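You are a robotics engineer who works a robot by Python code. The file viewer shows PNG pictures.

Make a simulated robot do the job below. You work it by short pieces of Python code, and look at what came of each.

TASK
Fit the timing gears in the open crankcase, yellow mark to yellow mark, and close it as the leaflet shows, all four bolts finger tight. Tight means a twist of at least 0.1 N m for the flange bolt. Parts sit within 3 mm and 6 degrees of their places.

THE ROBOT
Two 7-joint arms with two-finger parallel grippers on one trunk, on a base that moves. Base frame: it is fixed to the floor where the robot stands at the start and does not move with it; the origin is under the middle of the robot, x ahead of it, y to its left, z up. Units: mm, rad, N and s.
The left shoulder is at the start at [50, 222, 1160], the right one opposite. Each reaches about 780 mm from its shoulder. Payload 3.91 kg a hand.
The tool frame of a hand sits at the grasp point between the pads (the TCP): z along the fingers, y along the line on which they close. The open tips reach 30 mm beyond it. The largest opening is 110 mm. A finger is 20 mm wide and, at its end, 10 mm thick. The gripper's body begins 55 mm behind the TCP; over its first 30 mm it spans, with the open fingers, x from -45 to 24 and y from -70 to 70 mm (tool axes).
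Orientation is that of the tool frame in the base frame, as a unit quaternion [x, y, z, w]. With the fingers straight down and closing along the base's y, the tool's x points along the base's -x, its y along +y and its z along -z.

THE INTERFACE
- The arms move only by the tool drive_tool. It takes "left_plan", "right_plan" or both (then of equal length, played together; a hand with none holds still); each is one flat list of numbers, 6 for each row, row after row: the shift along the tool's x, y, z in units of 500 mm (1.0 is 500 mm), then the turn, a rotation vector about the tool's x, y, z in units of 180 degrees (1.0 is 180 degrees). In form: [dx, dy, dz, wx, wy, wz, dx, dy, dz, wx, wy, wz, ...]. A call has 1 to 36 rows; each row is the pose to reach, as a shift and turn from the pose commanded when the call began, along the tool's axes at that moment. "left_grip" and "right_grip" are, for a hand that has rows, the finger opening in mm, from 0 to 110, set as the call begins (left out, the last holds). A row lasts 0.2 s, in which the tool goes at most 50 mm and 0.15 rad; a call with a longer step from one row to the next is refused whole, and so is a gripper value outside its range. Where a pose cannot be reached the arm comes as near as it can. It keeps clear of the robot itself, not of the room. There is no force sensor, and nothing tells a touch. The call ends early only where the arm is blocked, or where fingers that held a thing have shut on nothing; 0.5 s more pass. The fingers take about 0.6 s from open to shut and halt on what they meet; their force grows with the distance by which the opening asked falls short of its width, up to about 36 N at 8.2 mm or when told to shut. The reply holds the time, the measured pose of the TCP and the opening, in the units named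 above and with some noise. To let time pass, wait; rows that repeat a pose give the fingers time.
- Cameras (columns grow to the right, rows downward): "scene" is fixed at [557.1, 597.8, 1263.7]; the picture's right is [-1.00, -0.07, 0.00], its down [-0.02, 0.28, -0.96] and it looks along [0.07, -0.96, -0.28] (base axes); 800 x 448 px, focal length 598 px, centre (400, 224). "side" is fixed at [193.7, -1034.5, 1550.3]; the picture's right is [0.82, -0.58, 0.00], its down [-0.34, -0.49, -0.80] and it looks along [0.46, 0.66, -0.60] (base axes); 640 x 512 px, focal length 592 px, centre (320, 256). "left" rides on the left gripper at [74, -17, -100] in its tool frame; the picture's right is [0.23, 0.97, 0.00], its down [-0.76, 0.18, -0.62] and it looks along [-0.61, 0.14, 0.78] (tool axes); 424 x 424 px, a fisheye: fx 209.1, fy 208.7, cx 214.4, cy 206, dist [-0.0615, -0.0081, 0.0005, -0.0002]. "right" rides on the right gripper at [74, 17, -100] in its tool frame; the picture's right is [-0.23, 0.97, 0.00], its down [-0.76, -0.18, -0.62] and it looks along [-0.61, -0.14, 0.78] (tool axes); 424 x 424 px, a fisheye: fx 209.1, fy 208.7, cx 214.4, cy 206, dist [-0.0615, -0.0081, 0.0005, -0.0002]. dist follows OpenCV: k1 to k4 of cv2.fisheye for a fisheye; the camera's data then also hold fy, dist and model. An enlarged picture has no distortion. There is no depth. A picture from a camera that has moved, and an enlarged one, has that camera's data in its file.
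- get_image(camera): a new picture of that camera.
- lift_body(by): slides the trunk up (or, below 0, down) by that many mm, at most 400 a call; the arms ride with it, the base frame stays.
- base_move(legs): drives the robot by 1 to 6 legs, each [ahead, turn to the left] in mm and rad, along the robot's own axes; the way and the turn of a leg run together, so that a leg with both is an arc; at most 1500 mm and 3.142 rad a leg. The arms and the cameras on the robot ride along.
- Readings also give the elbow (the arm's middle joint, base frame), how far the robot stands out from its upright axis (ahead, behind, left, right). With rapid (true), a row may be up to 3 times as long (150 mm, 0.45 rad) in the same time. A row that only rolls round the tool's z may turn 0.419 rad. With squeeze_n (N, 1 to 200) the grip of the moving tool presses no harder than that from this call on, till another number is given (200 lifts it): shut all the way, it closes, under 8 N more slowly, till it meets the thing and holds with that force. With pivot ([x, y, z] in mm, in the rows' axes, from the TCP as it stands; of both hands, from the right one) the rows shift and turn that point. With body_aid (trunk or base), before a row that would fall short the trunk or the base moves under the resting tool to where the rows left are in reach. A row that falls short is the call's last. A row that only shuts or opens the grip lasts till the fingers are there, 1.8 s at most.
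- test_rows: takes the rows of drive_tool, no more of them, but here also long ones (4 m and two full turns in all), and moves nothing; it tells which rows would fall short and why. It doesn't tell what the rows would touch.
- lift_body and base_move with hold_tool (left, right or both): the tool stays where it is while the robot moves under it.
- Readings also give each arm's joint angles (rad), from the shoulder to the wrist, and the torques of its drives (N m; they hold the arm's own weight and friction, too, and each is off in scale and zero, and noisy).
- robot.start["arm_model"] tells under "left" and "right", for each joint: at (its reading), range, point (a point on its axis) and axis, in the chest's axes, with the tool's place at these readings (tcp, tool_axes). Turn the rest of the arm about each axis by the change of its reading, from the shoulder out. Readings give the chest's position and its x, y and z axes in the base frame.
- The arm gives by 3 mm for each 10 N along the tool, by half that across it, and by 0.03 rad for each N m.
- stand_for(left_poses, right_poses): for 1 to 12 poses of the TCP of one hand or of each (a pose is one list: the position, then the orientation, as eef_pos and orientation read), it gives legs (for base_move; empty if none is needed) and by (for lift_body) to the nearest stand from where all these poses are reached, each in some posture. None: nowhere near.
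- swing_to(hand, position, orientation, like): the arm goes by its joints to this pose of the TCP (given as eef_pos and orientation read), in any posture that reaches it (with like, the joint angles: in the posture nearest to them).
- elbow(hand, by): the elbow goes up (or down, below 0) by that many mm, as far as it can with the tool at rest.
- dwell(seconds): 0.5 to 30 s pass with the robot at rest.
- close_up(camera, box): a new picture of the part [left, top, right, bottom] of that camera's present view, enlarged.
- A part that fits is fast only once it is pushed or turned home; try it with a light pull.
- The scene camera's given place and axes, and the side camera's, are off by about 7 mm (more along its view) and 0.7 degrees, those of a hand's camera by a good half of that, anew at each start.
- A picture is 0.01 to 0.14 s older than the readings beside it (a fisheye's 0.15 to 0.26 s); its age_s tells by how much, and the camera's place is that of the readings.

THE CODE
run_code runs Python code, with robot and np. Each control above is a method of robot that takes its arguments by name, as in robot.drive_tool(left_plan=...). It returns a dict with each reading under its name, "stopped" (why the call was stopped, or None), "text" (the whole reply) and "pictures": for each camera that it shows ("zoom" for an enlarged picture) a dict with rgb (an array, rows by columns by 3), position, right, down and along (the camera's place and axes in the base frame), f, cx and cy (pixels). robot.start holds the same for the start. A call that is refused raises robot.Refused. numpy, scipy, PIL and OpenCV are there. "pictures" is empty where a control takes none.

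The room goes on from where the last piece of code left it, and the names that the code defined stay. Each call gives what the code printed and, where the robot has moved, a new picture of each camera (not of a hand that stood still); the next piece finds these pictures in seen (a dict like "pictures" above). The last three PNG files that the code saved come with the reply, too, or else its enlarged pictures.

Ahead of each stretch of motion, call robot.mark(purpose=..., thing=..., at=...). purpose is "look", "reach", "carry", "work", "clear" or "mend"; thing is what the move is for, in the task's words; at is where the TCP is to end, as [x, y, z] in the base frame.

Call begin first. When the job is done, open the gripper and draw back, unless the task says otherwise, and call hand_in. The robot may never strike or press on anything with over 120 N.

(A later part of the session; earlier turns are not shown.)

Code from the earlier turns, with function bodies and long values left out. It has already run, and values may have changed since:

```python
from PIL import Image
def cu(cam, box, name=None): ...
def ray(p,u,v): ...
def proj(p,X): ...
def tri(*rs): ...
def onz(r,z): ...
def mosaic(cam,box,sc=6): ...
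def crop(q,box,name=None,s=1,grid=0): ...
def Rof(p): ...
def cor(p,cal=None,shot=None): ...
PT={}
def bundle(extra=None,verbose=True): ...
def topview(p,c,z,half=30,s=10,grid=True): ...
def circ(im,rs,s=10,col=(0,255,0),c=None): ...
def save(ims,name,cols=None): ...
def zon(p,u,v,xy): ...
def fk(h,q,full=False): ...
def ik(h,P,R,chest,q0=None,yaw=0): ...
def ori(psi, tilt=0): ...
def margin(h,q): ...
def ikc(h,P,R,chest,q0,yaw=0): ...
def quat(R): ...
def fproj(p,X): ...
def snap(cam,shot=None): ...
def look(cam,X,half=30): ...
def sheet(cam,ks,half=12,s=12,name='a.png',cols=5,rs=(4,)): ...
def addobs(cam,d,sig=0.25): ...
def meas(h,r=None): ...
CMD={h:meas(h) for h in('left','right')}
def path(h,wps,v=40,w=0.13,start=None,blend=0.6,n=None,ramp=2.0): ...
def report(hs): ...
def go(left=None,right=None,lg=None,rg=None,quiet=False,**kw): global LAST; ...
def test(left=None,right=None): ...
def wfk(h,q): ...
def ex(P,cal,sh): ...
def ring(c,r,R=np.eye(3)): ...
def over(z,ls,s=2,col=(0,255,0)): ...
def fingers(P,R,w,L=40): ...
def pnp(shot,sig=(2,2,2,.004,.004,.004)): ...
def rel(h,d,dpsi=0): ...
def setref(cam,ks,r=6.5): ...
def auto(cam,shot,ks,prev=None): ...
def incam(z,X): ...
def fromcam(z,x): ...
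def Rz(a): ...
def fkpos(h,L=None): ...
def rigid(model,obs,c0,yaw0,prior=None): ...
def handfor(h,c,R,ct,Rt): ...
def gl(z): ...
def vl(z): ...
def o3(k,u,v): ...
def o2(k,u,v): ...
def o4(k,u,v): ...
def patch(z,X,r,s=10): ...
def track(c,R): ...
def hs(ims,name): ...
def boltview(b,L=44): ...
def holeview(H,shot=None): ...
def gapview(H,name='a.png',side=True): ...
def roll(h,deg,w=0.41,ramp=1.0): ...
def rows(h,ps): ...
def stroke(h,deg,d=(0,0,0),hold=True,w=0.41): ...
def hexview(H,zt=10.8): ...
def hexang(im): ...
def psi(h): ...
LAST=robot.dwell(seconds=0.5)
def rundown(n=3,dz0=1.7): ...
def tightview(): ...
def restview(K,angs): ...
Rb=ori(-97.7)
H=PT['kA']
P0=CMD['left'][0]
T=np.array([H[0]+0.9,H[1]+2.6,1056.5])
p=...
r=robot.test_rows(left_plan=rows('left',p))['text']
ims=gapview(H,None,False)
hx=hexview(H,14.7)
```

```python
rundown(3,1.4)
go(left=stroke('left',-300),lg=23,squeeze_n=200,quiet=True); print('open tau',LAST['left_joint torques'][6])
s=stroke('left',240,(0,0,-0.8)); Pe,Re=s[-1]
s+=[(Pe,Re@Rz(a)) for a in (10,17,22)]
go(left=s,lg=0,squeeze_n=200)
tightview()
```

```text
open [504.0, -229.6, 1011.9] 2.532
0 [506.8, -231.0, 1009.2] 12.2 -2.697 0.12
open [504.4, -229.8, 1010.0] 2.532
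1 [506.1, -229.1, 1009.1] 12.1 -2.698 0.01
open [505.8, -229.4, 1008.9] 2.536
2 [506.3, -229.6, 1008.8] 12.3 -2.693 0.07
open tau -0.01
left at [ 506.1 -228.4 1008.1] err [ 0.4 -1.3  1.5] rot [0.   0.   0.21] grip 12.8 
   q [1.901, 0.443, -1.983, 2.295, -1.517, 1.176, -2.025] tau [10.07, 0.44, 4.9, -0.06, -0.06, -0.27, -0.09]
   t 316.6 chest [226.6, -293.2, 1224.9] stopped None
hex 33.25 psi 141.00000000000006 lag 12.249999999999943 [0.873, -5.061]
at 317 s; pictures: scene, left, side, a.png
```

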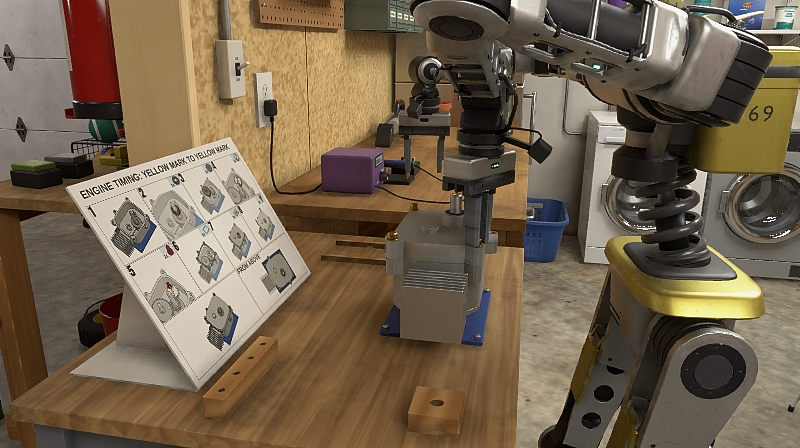

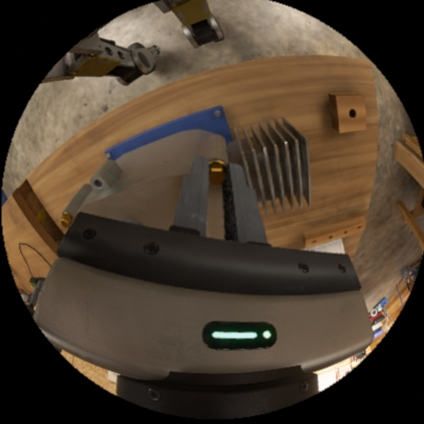

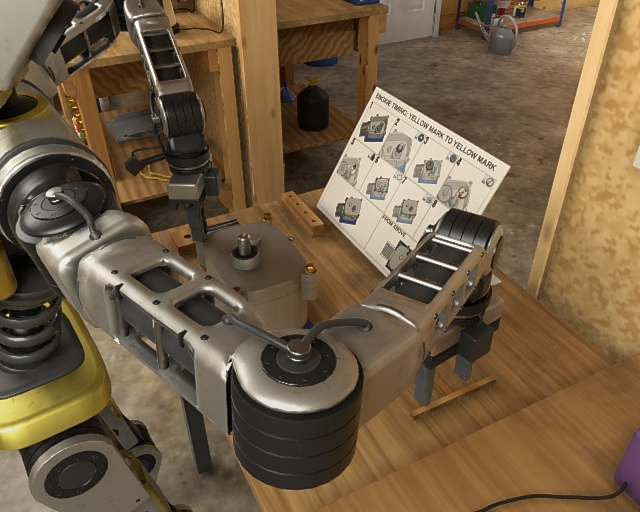

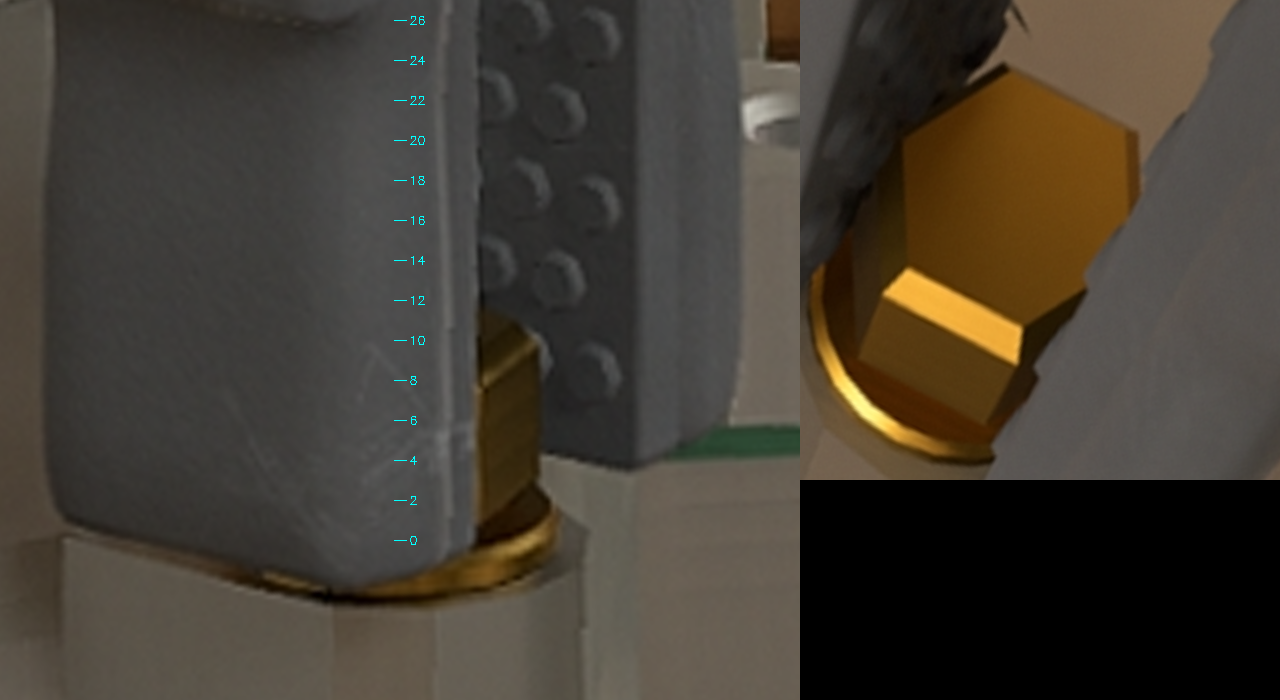

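```python
for i in range(4):
    r=robot.get_image(camera='left'); print(r.get('t'),r.get('left_joint torques'),r.get('left_gripper_width'))
print(LAST['text'])
```

```text
None None None
None None None
None None None
None None None
t: 316.6
left_eef_pos: [506.1, -228.4, 1008.1]
left_orientation: [0.332, 0.943, 0.0, 0.0]
left_gripper_width: 12.8
left_joint angles: [1.901, 0.443, -1.983, 2.295, -1.517, 1.176, -2.025]
left_joint torques: [10.07, 0.44, 4.9, -0.06, -0.06, -0.27, -0.09]
left_elbow: [545.0, 34.8, 1306.7]
right_eef_pos: [600.0, -714.0, 1009.9]
right_orientation: [0.706, 0.708, -0.001, 0.0]
right_gripper_width: 58.5
right_joint angles: [1.756, 1.435, -1.854, 1.857, -1.578, 1.468, -1.166]
right_joint torques: [8.8, -1.24, 5.39, 0.58, 0.12, 0.02, -0.06]
right_elbow: [329.7, -809.3, 1228.3]
left joints allow a turn about the tool's z of: [0.873, -5.061]
trunk travel left (down, up): [-467.0, 15.0]
robot x, y, heading: [227.1, -296.9, -0.012]
stands out: [436.0, 293.0, 398.0, 574.0]
chest position: [226.6, -293.2, 1224.9]
chest axes: [[0.9999, -0.0127, 0.0001], [0.0127, 0.9999, 0.0], [-0.0001, 0.0, 1.0]]
at 317 s; pictures: none, as the robot has not moved
```

```python
go(left=[rel('left',(0,0,0),-6)])
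tightview()
```

```text
left at [ 506.2 -228.6 1008.1] err [ 0.5 -1.5  1.5] rot [ 0.17 -0.19  0.33] grip 13.2 
   q [1.897, 0.44, -1.979, 2.295, -1.518, 1.183, -2.124] tau [9.12, -1.13, 5.43, -0.2, 0.09, -0.5, -0.21]
   t 317.2 chest [227.0, -292.9, 1225.0] stopped None
hex 29.75 psi 135.00000000000006 lag 14.749999999999943 [0.873, -5.76]
at 317 s; pictures: scene, left, side, a.png
```

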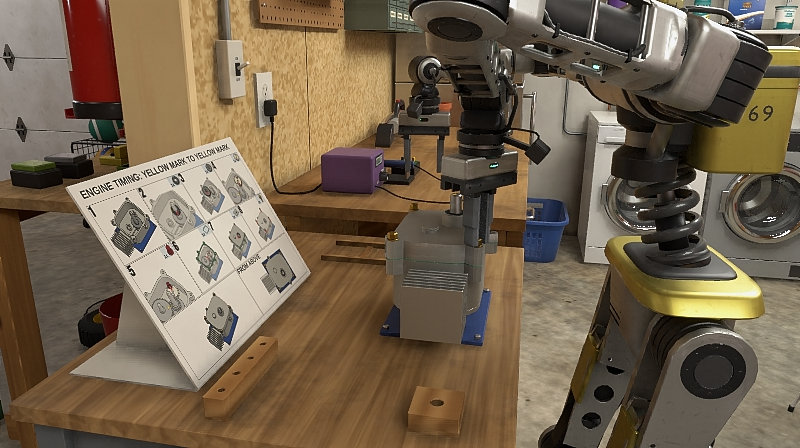

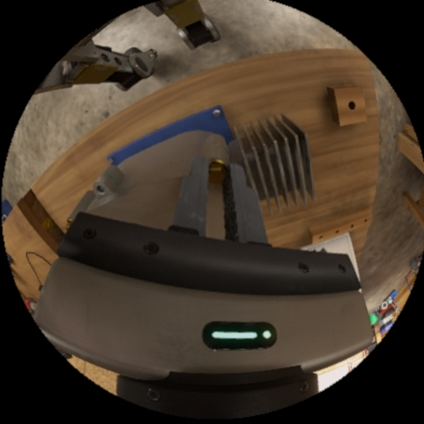

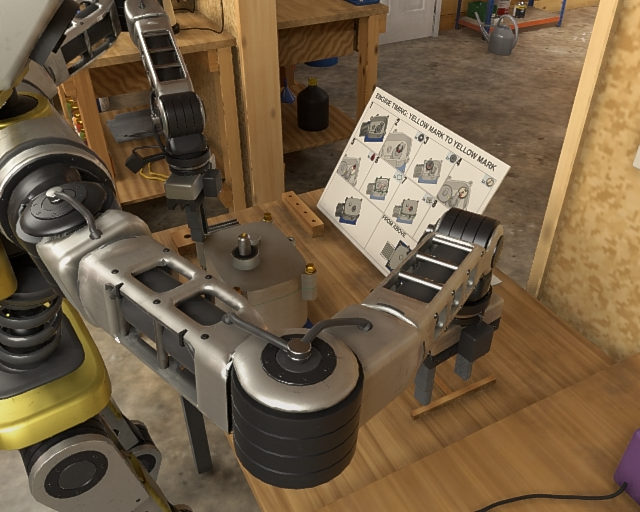

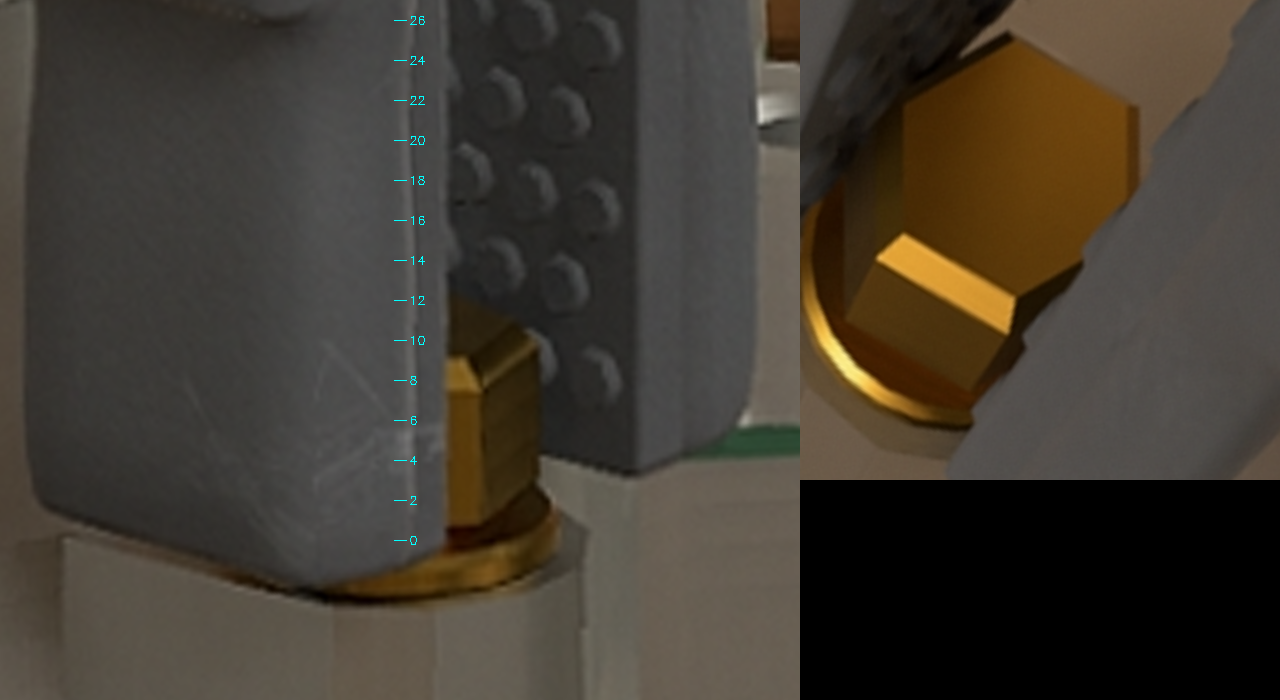

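```python
P0,R0=CMD['left']; T=np.array([490,-70,1110.])
p=[CMD['left']]+path('left',[(P0+[0,0,55],R0),(T,R0)],v=35,blend=0.8)
r=robot.test_rows(left_plan=rows('left',p))['text']; print(r); assert 'every row' in r
robot.mark(purpose='clear',thing='flange bolt',at=[float(x) for x in T])
go(left=p,lg=32,squeeze_n=200)
ims=[gapview(PT[k],None,False)[0][200:,150:650] for k in('kA','kB','kC','kD')]
hs(ims,'a.png')
snap('scene'); snap('side'); C0=np.array([556,-320,940.])
hs([look('scene',C0,130)['rgb']],'b.png'); hs([look('side',C0,130)['rgb']],'c.png')
```

```text
every row is in reach
left at [ 490.4  -71.8 1111. ] err [ 0.4 -1.8  1. ] rot [-0.45 -0.19 -0.28] grip 32.2 
   q [2.168, 1.213, -1.843, 2.496, -1.22, 1.576, -2.662] tau [6.69, -2.95, 4.05, -1.95, 0.15, 0.17, -0.01]
   t 319.9 chest [226.8, -293.9, 1225.5] stopped None
at 320 s; pictures: scene, left, side, a.png, b.png, c.png
```

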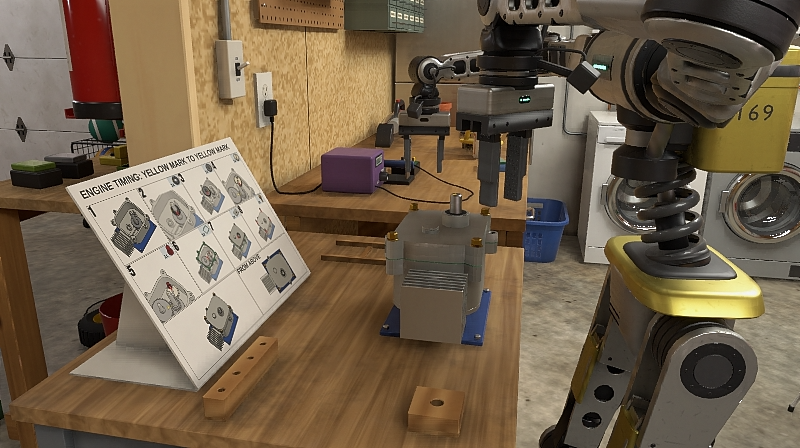

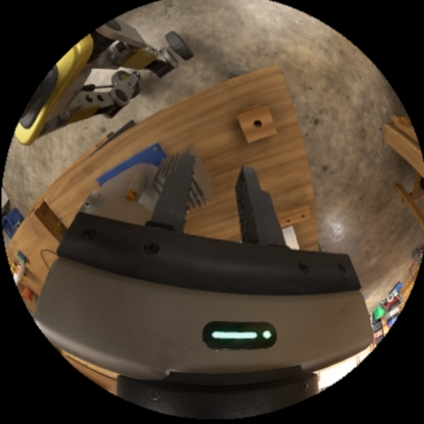

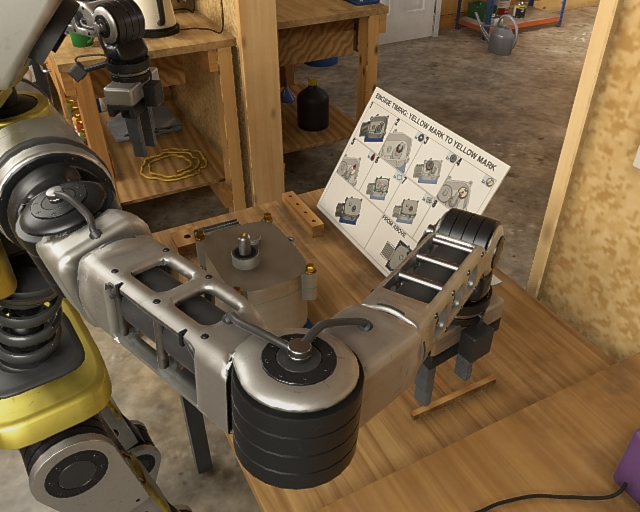

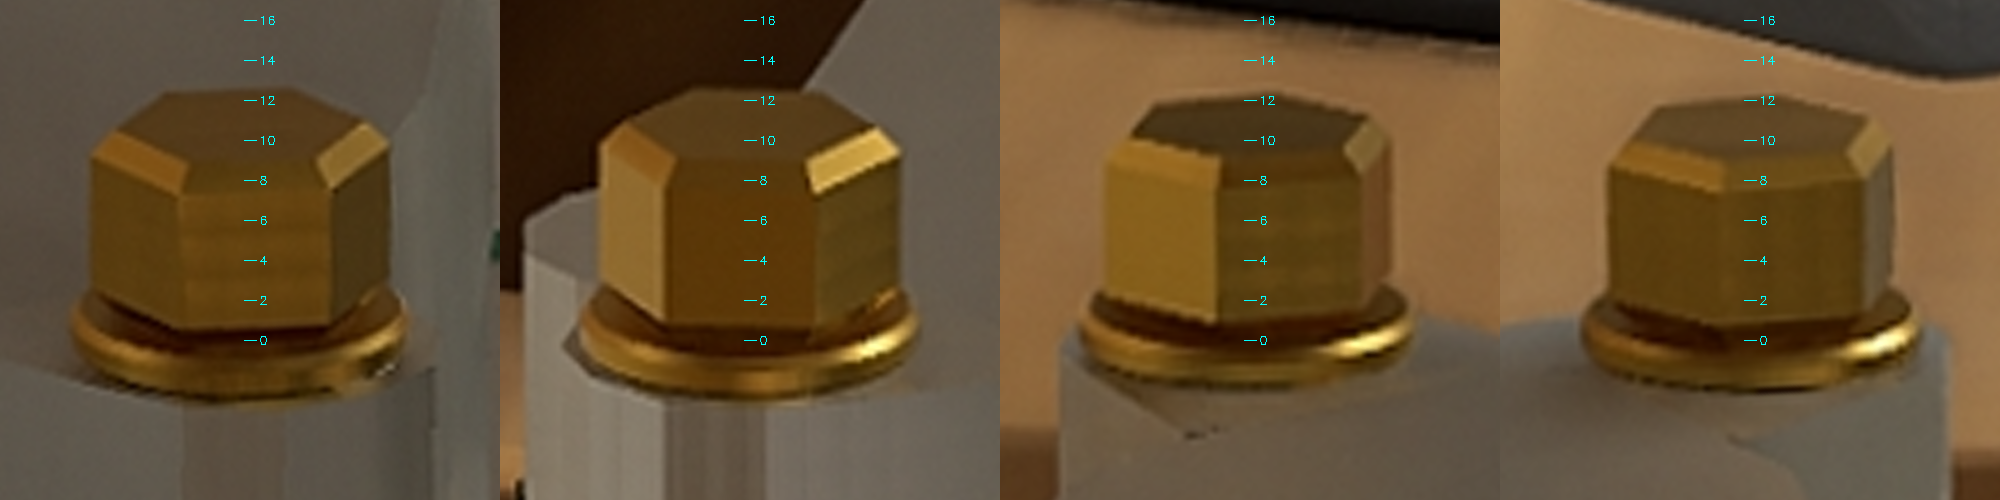

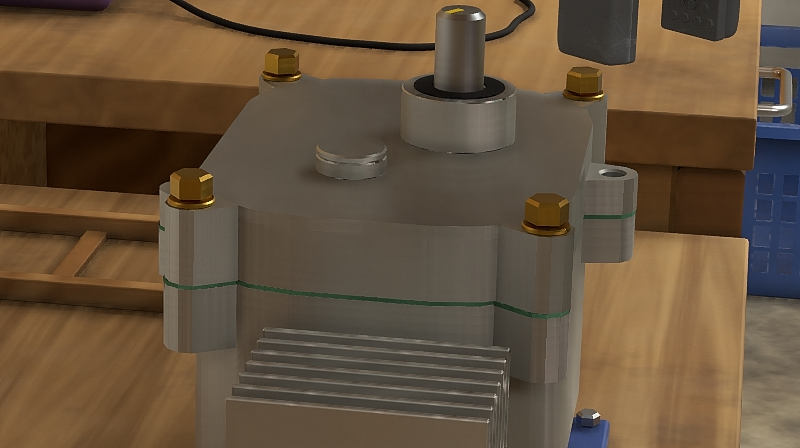

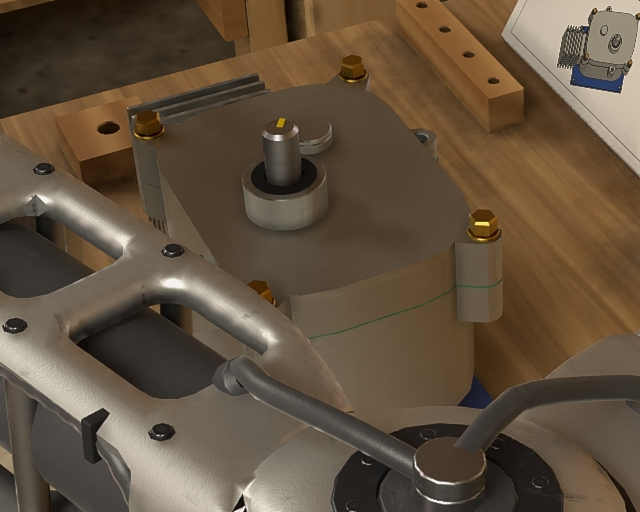

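```python
a=robot.start['pictures']['scene']['rgb']; b_=robot.get_image(camera='scene')['pictures']['scene']['rgb']
Image.fromarray(np.vstack([a,b_])).save('a.png')
a=robot.start['pictures']['side']['rgb']; b_=robot.get_image(camera='side')['pictures']['side']['rgb']
hs([a,b_],'b.png')
```

```text
at 320 s; pictures: a.png, b.png
```

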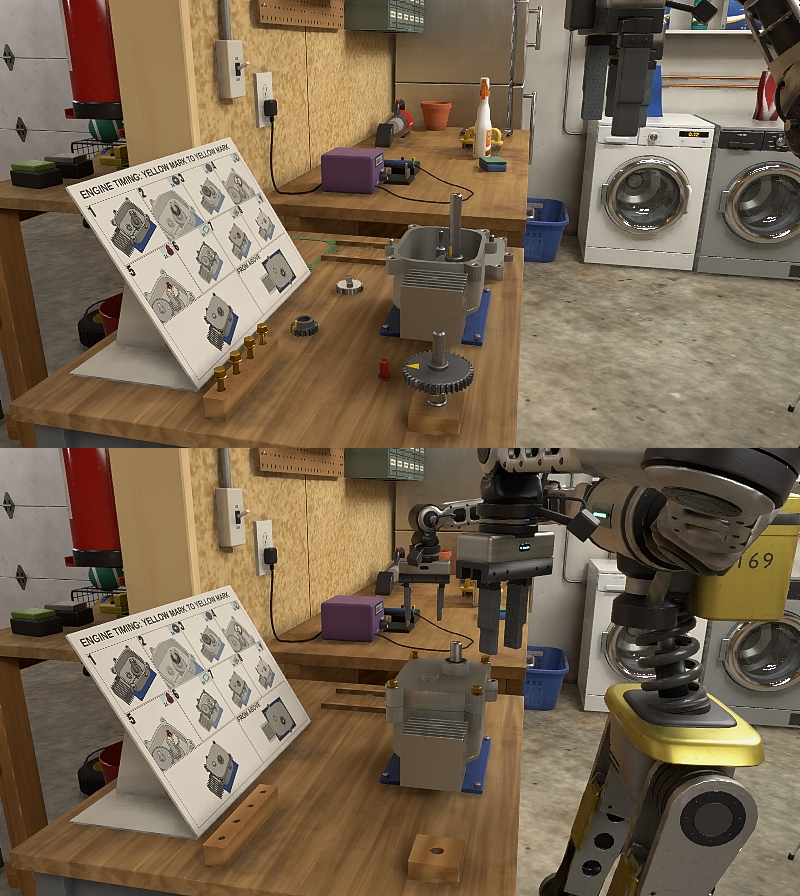

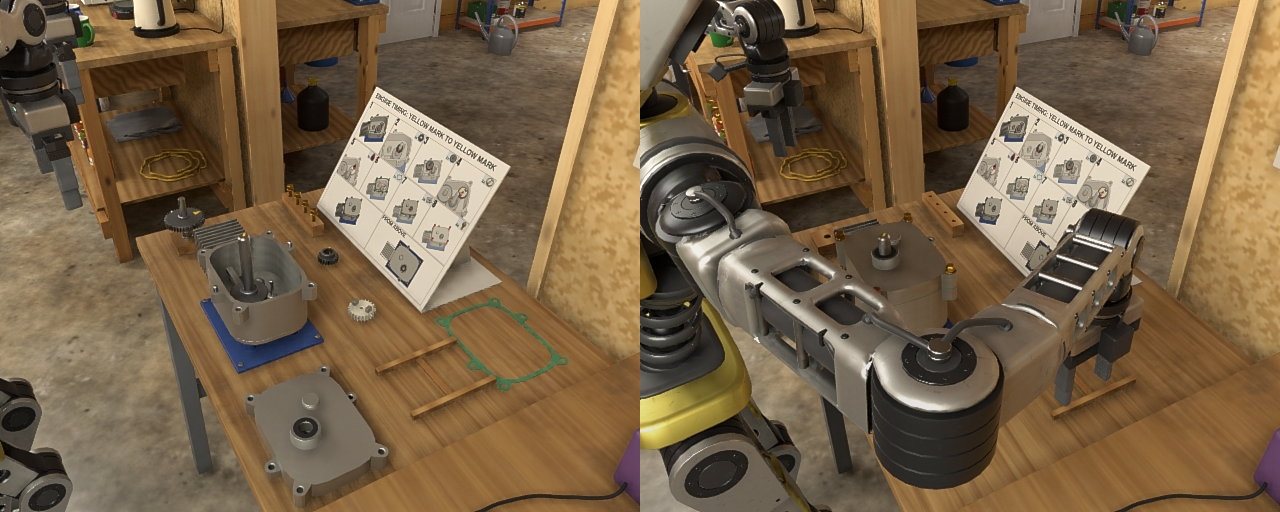

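Request:
hand_in()

```text
Handed in.
```

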